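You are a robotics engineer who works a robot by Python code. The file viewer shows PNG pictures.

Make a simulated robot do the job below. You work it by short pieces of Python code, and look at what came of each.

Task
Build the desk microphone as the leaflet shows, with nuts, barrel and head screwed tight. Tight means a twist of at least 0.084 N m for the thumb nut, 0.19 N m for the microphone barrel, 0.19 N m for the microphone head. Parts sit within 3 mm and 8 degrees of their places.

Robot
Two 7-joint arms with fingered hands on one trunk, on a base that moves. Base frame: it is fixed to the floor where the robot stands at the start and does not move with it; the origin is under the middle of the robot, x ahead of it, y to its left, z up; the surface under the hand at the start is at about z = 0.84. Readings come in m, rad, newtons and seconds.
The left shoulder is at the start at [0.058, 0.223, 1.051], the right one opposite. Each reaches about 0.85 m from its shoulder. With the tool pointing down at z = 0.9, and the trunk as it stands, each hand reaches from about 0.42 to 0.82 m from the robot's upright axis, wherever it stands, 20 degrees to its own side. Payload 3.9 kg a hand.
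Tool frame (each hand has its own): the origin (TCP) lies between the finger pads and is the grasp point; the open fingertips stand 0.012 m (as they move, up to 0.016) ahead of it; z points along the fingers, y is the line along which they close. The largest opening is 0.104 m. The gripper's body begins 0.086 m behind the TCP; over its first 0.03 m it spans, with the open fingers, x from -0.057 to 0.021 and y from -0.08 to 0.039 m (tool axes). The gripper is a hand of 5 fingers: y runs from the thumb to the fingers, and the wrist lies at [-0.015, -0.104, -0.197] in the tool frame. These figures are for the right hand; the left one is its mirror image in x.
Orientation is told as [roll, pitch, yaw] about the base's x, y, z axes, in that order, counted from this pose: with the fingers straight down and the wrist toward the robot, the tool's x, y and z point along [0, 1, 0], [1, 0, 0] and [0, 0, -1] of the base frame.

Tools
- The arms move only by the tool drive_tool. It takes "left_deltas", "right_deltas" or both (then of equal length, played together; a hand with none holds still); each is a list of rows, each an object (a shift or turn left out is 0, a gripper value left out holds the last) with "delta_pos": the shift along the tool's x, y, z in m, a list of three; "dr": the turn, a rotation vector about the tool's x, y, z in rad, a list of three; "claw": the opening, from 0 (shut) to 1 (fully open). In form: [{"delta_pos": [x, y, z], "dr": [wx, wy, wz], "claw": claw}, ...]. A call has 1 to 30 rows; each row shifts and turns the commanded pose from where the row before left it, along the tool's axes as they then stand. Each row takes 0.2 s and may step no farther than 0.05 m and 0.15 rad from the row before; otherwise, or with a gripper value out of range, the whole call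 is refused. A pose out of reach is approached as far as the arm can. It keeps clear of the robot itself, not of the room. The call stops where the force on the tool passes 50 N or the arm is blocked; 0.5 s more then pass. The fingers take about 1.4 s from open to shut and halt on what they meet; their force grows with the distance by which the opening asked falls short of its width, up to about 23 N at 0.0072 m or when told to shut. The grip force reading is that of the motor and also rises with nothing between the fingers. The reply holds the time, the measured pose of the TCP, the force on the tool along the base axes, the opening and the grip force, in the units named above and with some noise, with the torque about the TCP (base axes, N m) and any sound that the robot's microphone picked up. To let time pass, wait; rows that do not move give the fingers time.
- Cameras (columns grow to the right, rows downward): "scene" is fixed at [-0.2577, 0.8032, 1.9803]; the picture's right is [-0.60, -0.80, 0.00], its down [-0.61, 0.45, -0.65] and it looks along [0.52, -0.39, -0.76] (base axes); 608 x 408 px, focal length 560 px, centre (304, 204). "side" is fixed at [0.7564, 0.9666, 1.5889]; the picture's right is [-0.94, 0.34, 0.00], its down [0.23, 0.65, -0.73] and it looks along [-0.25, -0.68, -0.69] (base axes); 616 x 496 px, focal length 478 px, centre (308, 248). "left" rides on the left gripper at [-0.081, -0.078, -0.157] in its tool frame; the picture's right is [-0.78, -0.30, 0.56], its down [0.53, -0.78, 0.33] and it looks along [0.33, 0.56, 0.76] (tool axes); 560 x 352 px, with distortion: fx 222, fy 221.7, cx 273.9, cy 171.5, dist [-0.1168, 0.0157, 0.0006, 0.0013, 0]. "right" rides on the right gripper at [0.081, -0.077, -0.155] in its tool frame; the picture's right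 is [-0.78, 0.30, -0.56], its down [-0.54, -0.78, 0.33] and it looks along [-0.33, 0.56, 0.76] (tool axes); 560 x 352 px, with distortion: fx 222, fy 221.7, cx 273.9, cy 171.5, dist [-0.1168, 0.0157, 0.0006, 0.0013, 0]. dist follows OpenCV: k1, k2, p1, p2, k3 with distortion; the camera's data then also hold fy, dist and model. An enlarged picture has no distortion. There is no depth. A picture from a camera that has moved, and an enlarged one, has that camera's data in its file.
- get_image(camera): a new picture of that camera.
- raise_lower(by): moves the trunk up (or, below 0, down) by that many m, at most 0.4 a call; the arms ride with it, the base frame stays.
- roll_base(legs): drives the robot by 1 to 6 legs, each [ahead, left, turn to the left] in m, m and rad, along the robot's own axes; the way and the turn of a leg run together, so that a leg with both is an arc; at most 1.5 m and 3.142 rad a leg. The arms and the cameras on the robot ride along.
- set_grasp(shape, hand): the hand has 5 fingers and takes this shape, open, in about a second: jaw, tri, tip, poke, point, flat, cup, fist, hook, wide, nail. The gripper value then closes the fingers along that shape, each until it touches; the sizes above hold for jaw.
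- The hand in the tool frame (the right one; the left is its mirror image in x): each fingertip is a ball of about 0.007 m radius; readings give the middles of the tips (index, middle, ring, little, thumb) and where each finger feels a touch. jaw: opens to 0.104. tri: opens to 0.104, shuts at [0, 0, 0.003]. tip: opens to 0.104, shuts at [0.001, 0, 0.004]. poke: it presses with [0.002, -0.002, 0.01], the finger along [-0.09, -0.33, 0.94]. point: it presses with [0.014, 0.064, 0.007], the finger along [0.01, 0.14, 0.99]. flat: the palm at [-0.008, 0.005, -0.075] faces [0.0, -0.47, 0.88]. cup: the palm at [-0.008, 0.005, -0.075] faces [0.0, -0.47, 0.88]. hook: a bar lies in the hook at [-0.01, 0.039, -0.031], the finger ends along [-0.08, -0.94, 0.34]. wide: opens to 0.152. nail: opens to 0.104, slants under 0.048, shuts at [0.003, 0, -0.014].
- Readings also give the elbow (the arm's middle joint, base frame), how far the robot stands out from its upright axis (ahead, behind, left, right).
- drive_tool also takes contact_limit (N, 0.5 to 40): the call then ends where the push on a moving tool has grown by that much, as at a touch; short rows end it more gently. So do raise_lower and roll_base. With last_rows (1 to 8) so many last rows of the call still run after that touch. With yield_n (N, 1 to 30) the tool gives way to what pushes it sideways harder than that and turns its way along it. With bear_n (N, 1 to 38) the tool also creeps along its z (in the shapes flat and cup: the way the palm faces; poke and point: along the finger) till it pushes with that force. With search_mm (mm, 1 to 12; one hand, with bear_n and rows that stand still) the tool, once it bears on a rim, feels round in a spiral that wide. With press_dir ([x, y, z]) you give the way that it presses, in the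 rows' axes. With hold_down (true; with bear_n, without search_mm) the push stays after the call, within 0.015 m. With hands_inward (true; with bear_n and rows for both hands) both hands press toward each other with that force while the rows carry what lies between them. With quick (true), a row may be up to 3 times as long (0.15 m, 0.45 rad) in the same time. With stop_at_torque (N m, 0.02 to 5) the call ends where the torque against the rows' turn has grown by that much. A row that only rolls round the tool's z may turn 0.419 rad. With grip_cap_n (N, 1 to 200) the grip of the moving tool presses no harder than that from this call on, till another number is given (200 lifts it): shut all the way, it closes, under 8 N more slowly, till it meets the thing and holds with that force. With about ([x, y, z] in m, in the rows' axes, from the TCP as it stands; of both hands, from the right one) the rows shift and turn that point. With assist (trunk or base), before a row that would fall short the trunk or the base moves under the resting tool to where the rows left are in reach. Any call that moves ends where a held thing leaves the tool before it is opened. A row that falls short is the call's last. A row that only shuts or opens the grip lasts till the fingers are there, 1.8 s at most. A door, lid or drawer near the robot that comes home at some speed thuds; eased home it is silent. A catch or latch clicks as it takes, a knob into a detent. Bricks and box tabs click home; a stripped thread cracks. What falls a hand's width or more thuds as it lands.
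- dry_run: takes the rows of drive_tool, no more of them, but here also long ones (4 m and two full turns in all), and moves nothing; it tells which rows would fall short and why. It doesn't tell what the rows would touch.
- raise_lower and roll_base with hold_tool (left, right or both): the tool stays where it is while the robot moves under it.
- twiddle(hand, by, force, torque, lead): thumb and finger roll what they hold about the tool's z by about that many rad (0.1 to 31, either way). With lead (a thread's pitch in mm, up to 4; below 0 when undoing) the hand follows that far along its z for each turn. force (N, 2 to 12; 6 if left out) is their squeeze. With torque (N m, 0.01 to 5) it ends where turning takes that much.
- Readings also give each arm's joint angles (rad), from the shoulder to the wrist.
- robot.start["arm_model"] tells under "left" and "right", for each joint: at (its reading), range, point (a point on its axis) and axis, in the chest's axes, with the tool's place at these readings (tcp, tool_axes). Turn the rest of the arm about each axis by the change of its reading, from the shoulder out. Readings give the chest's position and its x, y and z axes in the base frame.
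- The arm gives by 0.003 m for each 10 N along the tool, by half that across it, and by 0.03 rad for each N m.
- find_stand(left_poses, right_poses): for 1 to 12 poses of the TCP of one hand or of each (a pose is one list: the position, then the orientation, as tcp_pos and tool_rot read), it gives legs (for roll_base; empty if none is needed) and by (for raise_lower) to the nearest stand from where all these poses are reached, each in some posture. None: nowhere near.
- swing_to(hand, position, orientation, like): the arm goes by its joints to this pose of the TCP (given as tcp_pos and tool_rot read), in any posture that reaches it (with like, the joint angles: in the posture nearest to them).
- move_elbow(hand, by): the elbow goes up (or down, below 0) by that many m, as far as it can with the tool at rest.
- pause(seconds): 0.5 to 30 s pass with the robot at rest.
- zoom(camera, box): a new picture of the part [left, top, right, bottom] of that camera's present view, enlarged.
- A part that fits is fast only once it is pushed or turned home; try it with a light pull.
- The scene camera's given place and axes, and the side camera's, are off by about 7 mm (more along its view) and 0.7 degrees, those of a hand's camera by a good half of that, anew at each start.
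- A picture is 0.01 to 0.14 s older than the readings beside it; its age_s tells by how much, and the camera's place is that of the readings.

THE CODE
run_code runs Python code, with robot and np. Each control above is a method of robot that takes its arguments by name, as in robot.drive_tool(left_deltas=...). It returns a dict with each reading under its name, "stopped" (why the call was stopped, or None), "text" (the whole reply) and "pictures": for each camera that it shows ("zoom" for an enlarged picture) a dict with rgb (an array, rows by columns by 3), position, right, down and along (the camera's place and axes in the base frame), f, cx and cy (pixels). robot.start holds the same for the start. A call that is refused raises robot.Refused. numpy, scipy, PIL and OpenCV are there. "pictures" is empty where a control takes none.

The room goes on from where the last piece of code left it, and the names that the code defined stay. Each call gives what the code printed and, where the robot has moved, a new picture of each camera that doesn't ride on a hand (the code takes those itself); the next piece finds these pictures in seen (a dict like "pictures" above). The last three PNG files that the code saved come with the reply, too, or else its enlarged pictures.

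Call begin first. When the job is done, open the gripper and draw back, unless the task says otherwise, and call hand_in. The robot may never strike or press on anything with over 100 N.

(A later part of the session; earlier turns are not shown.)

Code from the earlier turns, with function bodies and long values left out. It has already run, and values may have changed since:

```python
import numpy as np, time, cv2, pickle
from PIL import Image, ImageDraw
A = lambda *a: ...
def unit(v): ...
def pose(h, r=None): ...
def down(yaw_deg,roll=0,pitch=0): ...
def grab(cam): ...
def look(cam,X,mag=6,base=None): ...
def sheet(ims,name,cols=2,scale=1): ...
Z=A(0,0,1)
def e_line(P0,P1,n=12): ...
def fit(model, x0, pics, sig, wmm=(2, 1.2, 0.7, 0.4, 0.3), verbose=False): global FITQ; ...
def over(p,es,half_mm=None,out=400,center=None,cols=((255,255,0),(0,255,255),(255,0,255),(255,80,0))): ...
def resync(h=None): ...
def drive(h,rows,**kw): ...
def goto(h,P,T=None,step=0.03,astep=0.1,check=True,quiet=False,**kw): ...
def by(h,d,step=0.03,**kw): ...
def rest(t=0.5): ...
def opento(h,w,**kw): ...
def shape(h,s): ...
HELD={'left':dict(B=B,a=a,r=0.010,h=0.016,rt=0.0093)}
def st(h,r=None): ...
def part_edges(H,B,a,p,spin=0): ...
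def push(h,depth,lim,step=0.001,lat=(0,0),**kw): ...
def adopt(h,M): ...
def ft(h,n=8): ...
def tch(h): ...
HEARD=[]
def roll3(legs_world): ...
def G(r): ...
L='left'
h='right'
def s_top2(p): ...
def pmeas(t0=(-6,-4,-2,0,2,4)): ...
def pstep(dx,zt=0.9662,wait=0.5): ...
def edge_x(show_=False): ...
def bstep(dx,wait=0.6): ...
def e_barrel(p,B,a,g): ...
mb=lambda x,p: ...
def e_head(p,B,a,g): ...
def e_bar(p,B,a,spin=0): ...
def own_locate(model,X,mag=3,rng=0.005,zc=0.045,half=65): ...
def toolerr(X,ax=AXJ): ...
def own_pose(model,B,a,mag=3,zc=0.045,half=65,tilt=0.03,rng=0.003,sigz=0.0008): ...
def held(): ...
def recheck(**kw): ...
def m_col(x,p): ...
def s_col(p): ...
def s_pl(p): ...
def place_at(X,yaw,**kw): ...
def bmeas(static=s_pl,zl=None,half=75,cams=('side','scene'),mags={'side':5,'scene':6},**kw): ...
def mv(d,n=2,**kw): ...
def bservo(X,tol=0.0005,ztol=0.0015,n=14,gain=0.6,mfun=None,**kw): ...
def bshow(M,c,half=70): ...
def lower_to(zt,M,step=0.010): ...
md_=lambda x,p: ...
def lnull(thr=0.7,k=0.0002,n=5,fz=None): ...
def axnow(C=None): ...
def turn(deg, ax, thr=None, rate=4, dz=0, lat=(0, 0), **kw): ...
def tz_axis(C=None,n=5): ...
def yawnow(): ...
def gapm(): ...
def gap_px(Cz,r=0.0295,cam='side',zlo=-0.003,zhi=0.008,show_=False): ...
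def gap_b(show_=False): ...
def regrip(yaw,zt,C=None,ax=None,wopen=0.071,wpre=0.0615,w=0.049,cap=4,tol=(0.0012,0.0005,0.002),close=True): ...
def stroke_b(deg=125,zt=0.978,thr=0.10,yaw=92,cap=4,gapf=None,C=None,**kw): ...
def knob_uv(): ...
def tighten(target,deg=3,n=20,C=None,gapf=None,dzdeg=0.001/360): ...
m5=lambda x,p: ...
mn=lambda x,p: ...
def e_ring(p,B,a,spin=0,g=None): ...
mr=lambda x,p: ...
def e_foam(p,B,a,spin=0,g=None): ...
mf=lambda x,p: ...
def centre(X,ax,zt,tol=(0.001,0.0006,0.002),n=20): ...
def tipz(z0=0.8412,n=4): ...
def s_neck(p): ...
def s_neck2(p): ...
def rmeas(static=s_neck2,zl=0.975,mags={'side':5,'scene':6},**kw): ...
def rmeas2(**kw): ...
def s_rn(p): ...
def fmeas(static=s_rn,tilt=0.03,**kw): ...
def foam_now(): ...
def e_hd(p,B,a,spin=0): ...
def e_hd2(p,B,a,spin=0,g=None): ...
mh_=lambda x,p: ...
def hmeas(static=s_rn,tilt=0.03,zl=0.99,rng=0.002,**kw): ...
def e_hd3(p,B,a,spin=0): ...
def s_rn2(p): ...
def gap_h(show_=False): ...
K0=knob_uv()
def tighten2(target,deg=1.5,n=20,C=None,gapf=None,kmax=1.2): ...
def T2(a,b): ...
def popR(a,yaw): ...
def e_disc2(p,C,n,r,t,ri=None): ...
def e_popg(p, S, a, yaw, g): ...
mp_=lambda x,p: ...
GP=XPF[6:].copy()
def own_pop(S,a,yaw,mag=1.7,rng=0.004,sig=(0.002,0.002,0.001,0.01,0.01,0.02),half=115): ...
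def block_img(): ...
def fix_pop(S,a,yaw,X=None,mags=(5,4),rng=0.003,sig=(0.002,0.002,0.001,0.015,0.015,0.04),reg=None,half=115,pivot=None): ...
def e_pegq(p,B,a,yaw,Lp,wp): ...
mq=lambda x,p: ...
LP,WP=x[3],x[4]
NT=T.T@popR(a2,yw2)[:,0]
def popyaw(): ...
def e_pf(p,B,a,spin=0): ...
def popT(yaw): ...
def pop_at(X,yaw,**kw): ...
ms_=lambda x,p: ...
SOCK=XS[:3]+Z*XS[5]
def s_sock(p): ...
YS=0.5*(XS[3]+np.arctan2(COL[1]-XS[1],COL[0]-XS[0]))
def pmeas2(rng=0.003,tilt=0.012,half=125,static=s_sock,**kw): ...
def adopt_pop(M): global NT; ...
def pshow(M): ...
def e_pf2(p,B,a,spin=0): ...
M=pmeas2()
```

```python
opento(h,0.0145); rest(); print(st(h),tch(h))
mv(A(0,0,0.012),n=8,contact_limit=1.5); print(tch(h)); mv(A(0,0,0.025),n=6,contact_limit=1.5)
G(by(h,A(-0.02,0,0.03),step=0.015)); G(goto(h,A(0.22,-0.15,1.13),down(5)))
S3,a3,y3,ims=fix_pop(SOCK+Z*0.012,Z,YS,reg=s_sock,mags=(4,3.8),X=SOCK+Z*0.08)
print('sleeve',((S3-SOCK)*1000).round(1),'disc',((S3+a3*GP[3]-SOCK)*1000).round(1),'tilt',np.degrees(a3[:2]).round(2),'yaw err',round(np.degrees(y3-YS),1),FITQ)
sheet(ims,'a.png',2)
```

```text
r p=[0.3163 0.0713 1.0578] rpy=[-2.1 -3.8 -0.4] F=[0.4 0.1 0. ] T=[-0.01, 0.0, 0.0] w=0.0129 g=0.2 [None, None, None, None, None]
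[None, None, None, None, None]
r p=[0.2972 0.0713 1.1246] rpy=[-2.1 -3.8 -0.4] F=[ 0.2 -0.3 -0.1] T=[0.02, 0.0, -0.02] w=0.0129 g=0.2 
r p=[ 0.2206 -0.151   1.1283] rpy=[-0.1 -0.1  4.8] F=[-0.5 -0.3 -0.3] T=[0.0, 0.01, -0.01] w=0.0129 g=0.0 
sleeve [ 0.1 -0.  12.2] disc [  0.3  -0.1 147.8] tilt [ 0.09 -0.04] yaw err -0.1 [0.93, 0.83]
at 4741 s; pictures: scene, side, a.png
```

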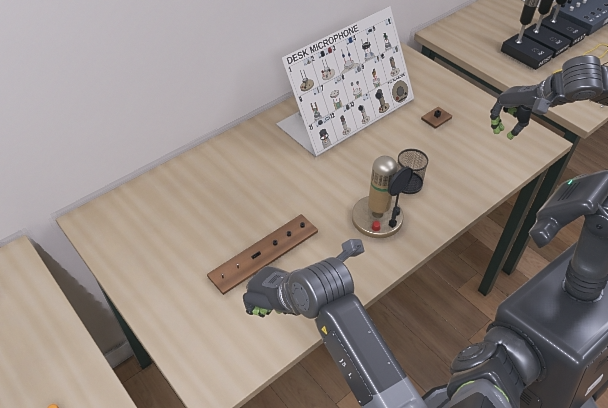

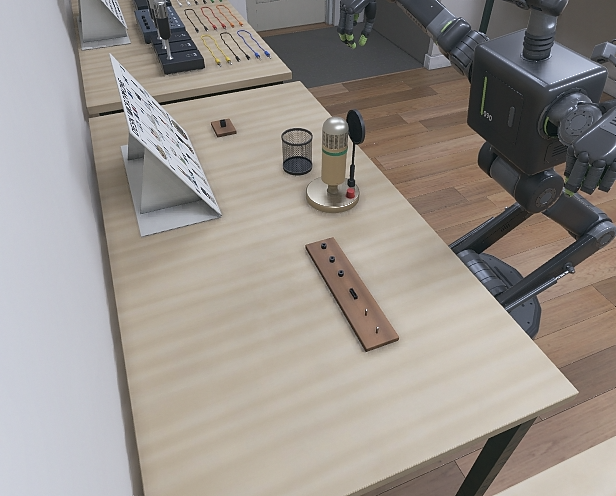

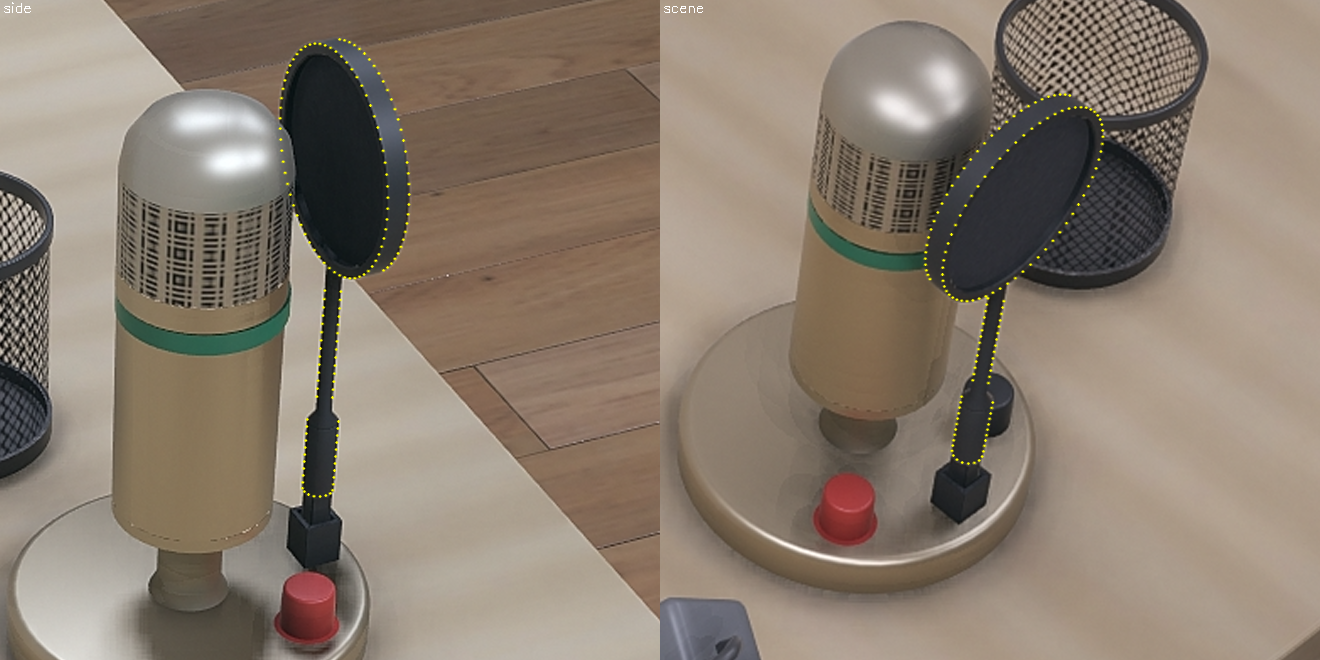

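```python
r=roll3([(-0.30,0.085,0.0)]); resync()
shape(h,'jaw'); shape(L,'jaw'); resync(); drive(h,[{'claw':1.0}],grip_cap_n=200); rest(2)
print(st(h)); print(st(L)); print(HEARD)
S0=robot.start['pictures']; ims=[]
for c in('scene','side'):
    a=S0[c]['rgb']; b=grab(c)['rgb']; ims.append(np.hstack([a,b]))
W=max(i.shape[1] for i in ims); Image.fromarray(np.vstack([np.pad(i,((0,0),(0,W-i.shape[1]),(0,0))) for i in ims])).resize((int(W*1.5),int((408+496)*1.5)),Image.LANCZOS).save('a.png')
X=A(0.35,0.074,0.955)
sheet([over(look(c,X,m_),[e_line(X,X+Z*0.0001,2)],125,900,center=X) for c,m_ in(('side',3.6),('scene',3.6))],'b.png',2)
print('gaps',gap_b(),gap_h(),'knob',(knob_uv()-K0).round(2))
```

```text
base [-0.3001, 0.0838, 0.001] None 
r p=[ 0.1117 -0.1469  1.1286] rpy=[-0.1  0.1  4.9] F=[ 0.1  0.  -0. ] T=[-0.02, 0.03, 0.01] w=0.0964 g=0.1
l p=[0.0469 0.5422 1.1317] rpy=[ 0.  -0.1 11.7] F=[-0.1 -0.  -0.1] T=[-0.01, -0.02, 0.05] w=0.1042 g=0.1
[]
gaps 0.12221489 1.1625418943106924 knob [0.12 0.16]
at 4751 s; pictures: scene, side, a.png, b.png
```

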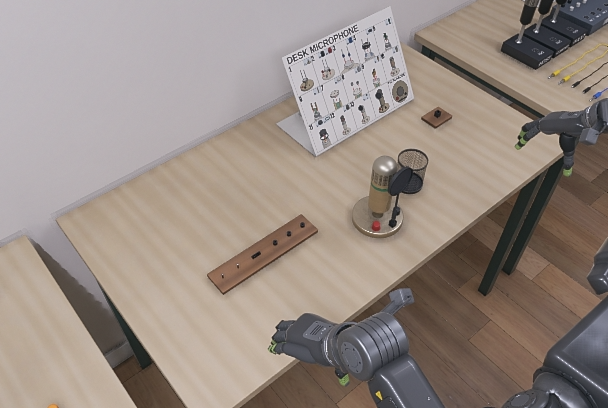

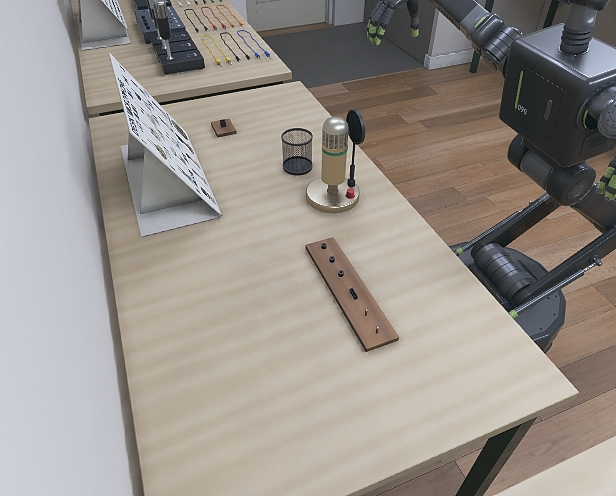

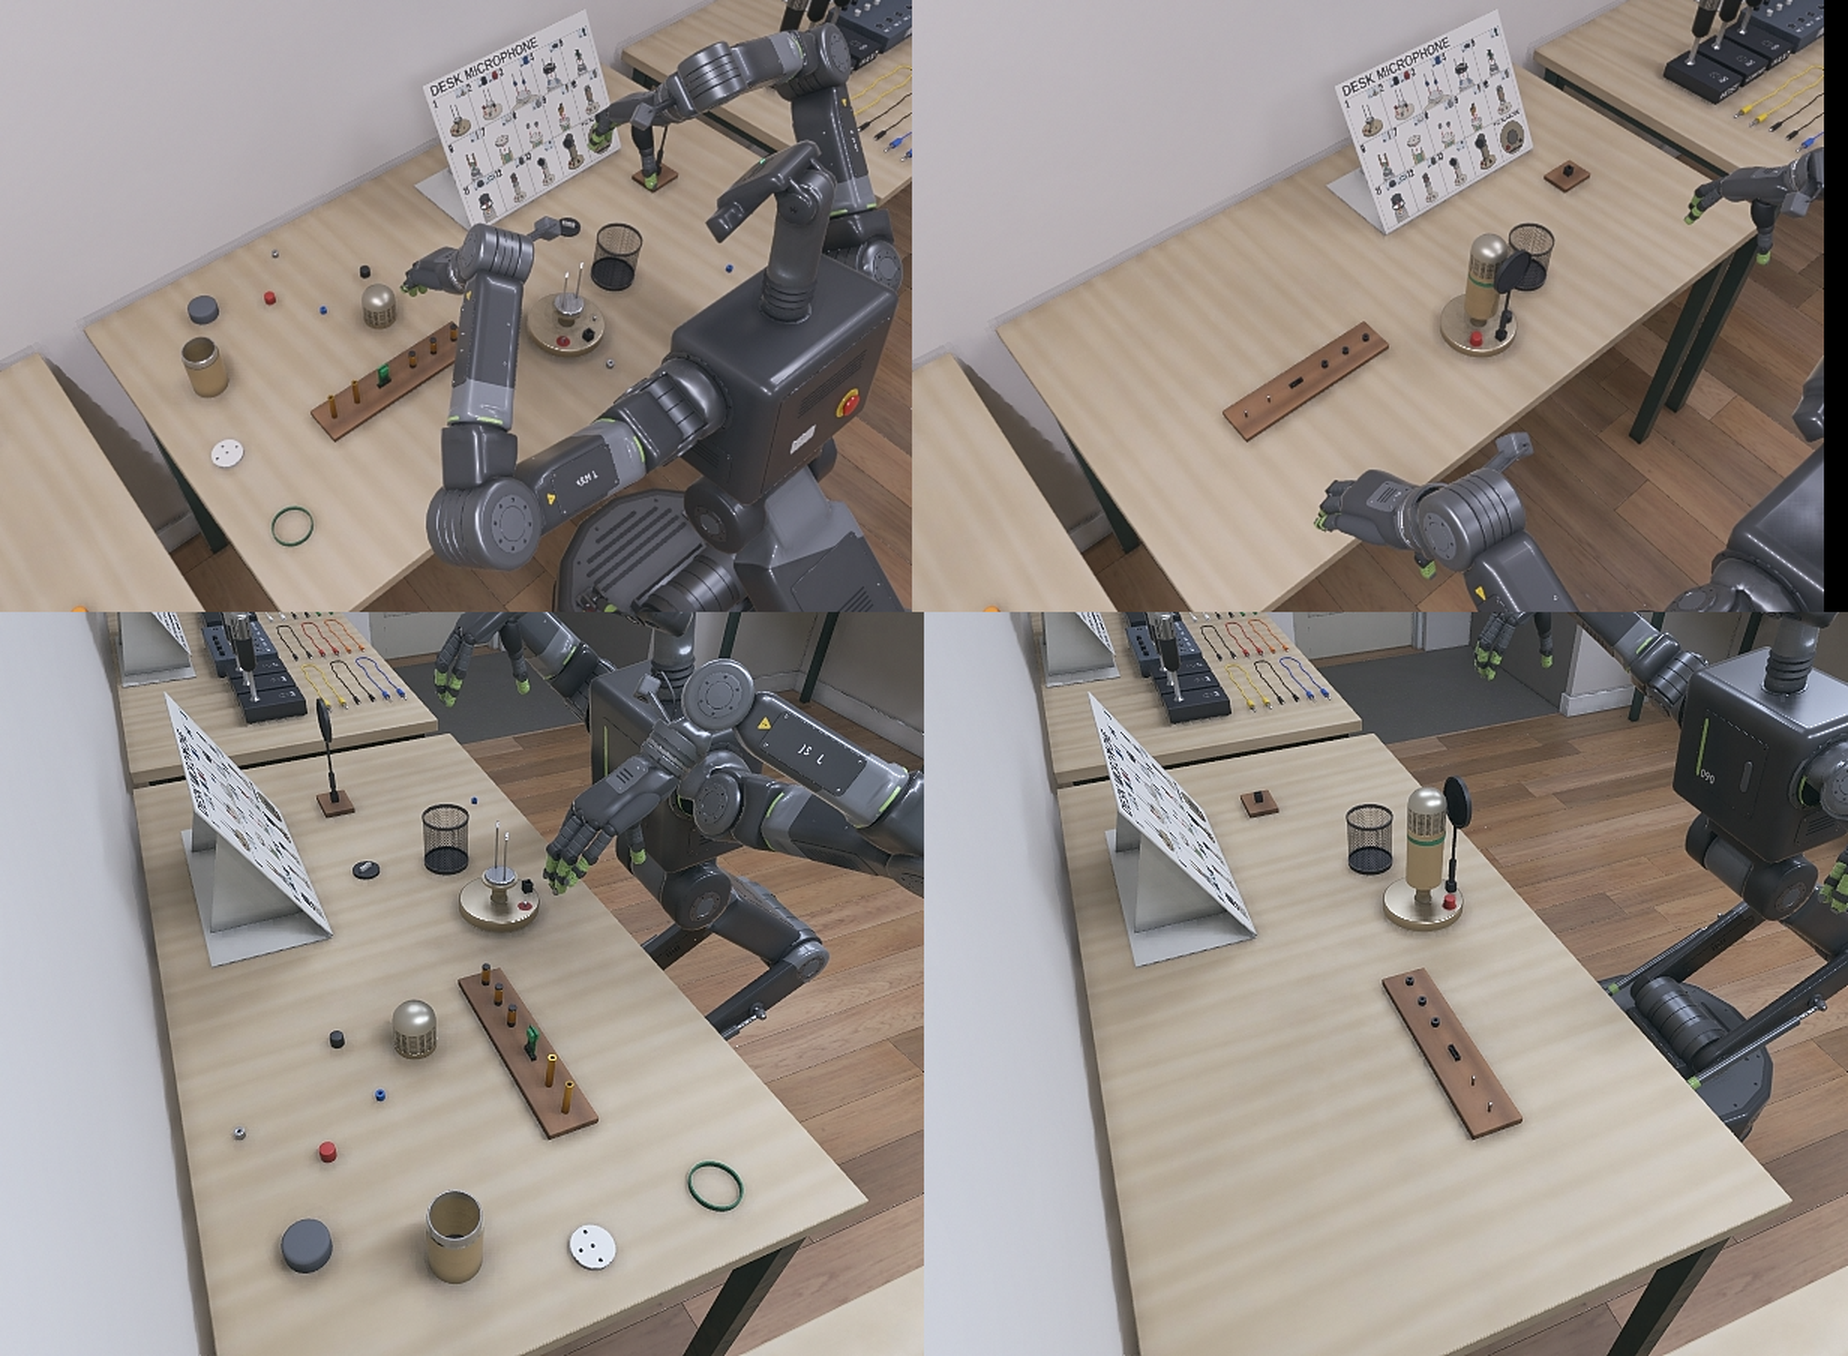

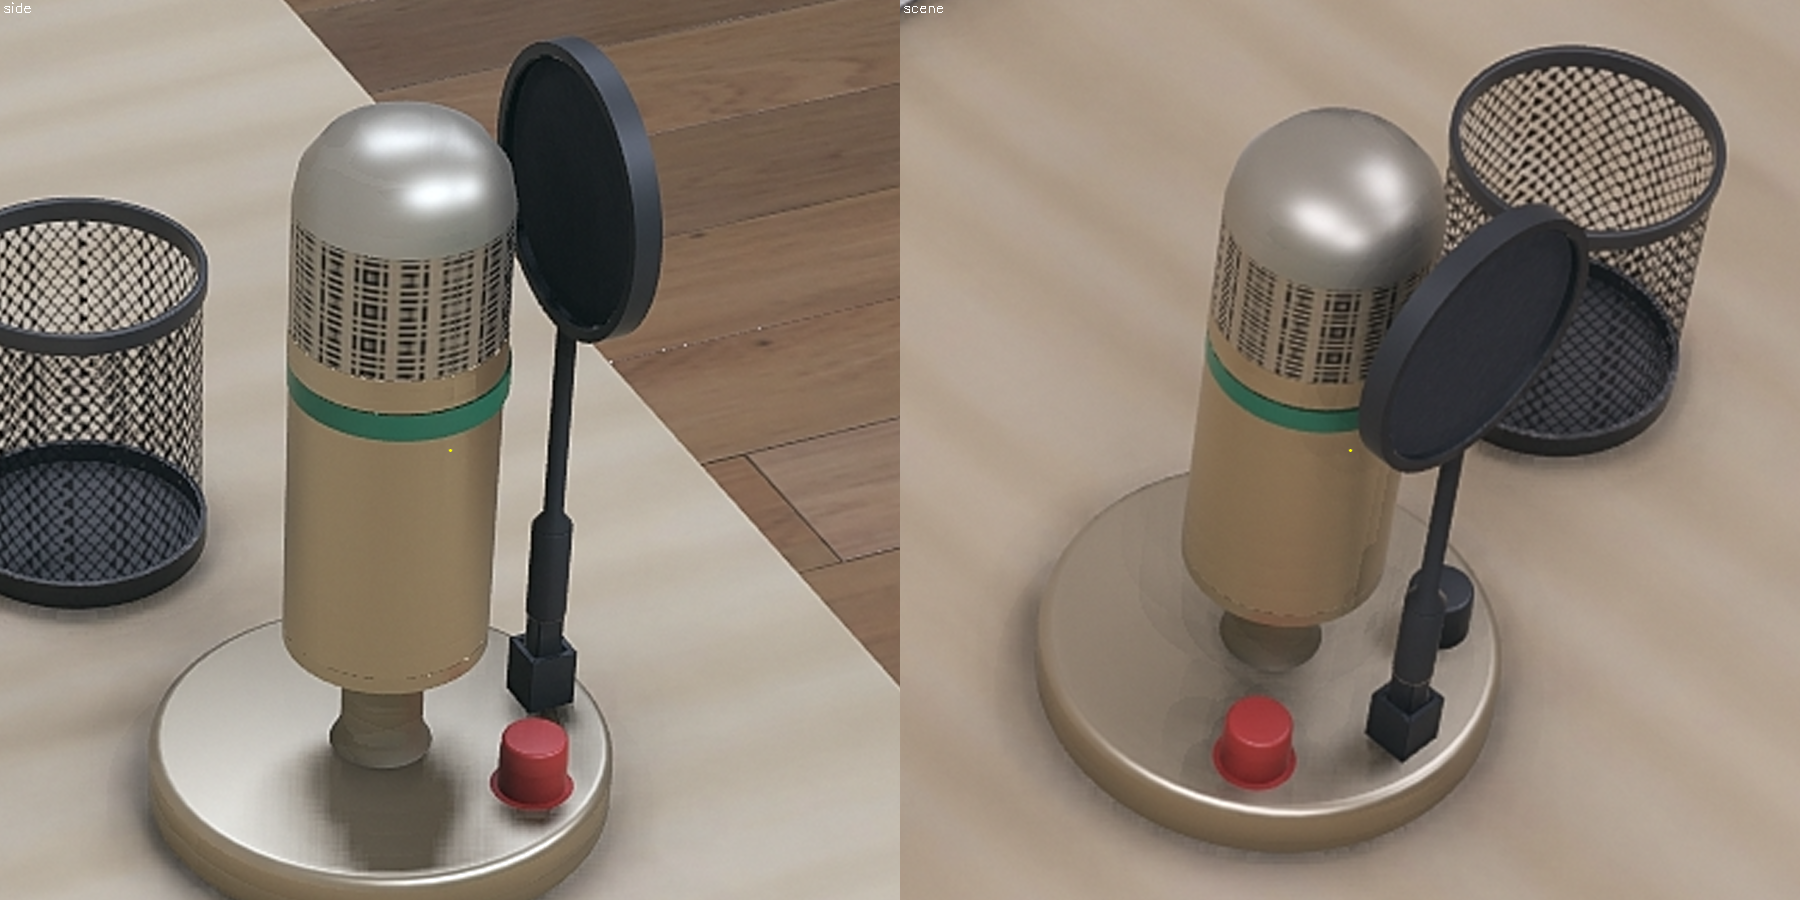

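Request:
hand_in()

```text
Handed in.
```

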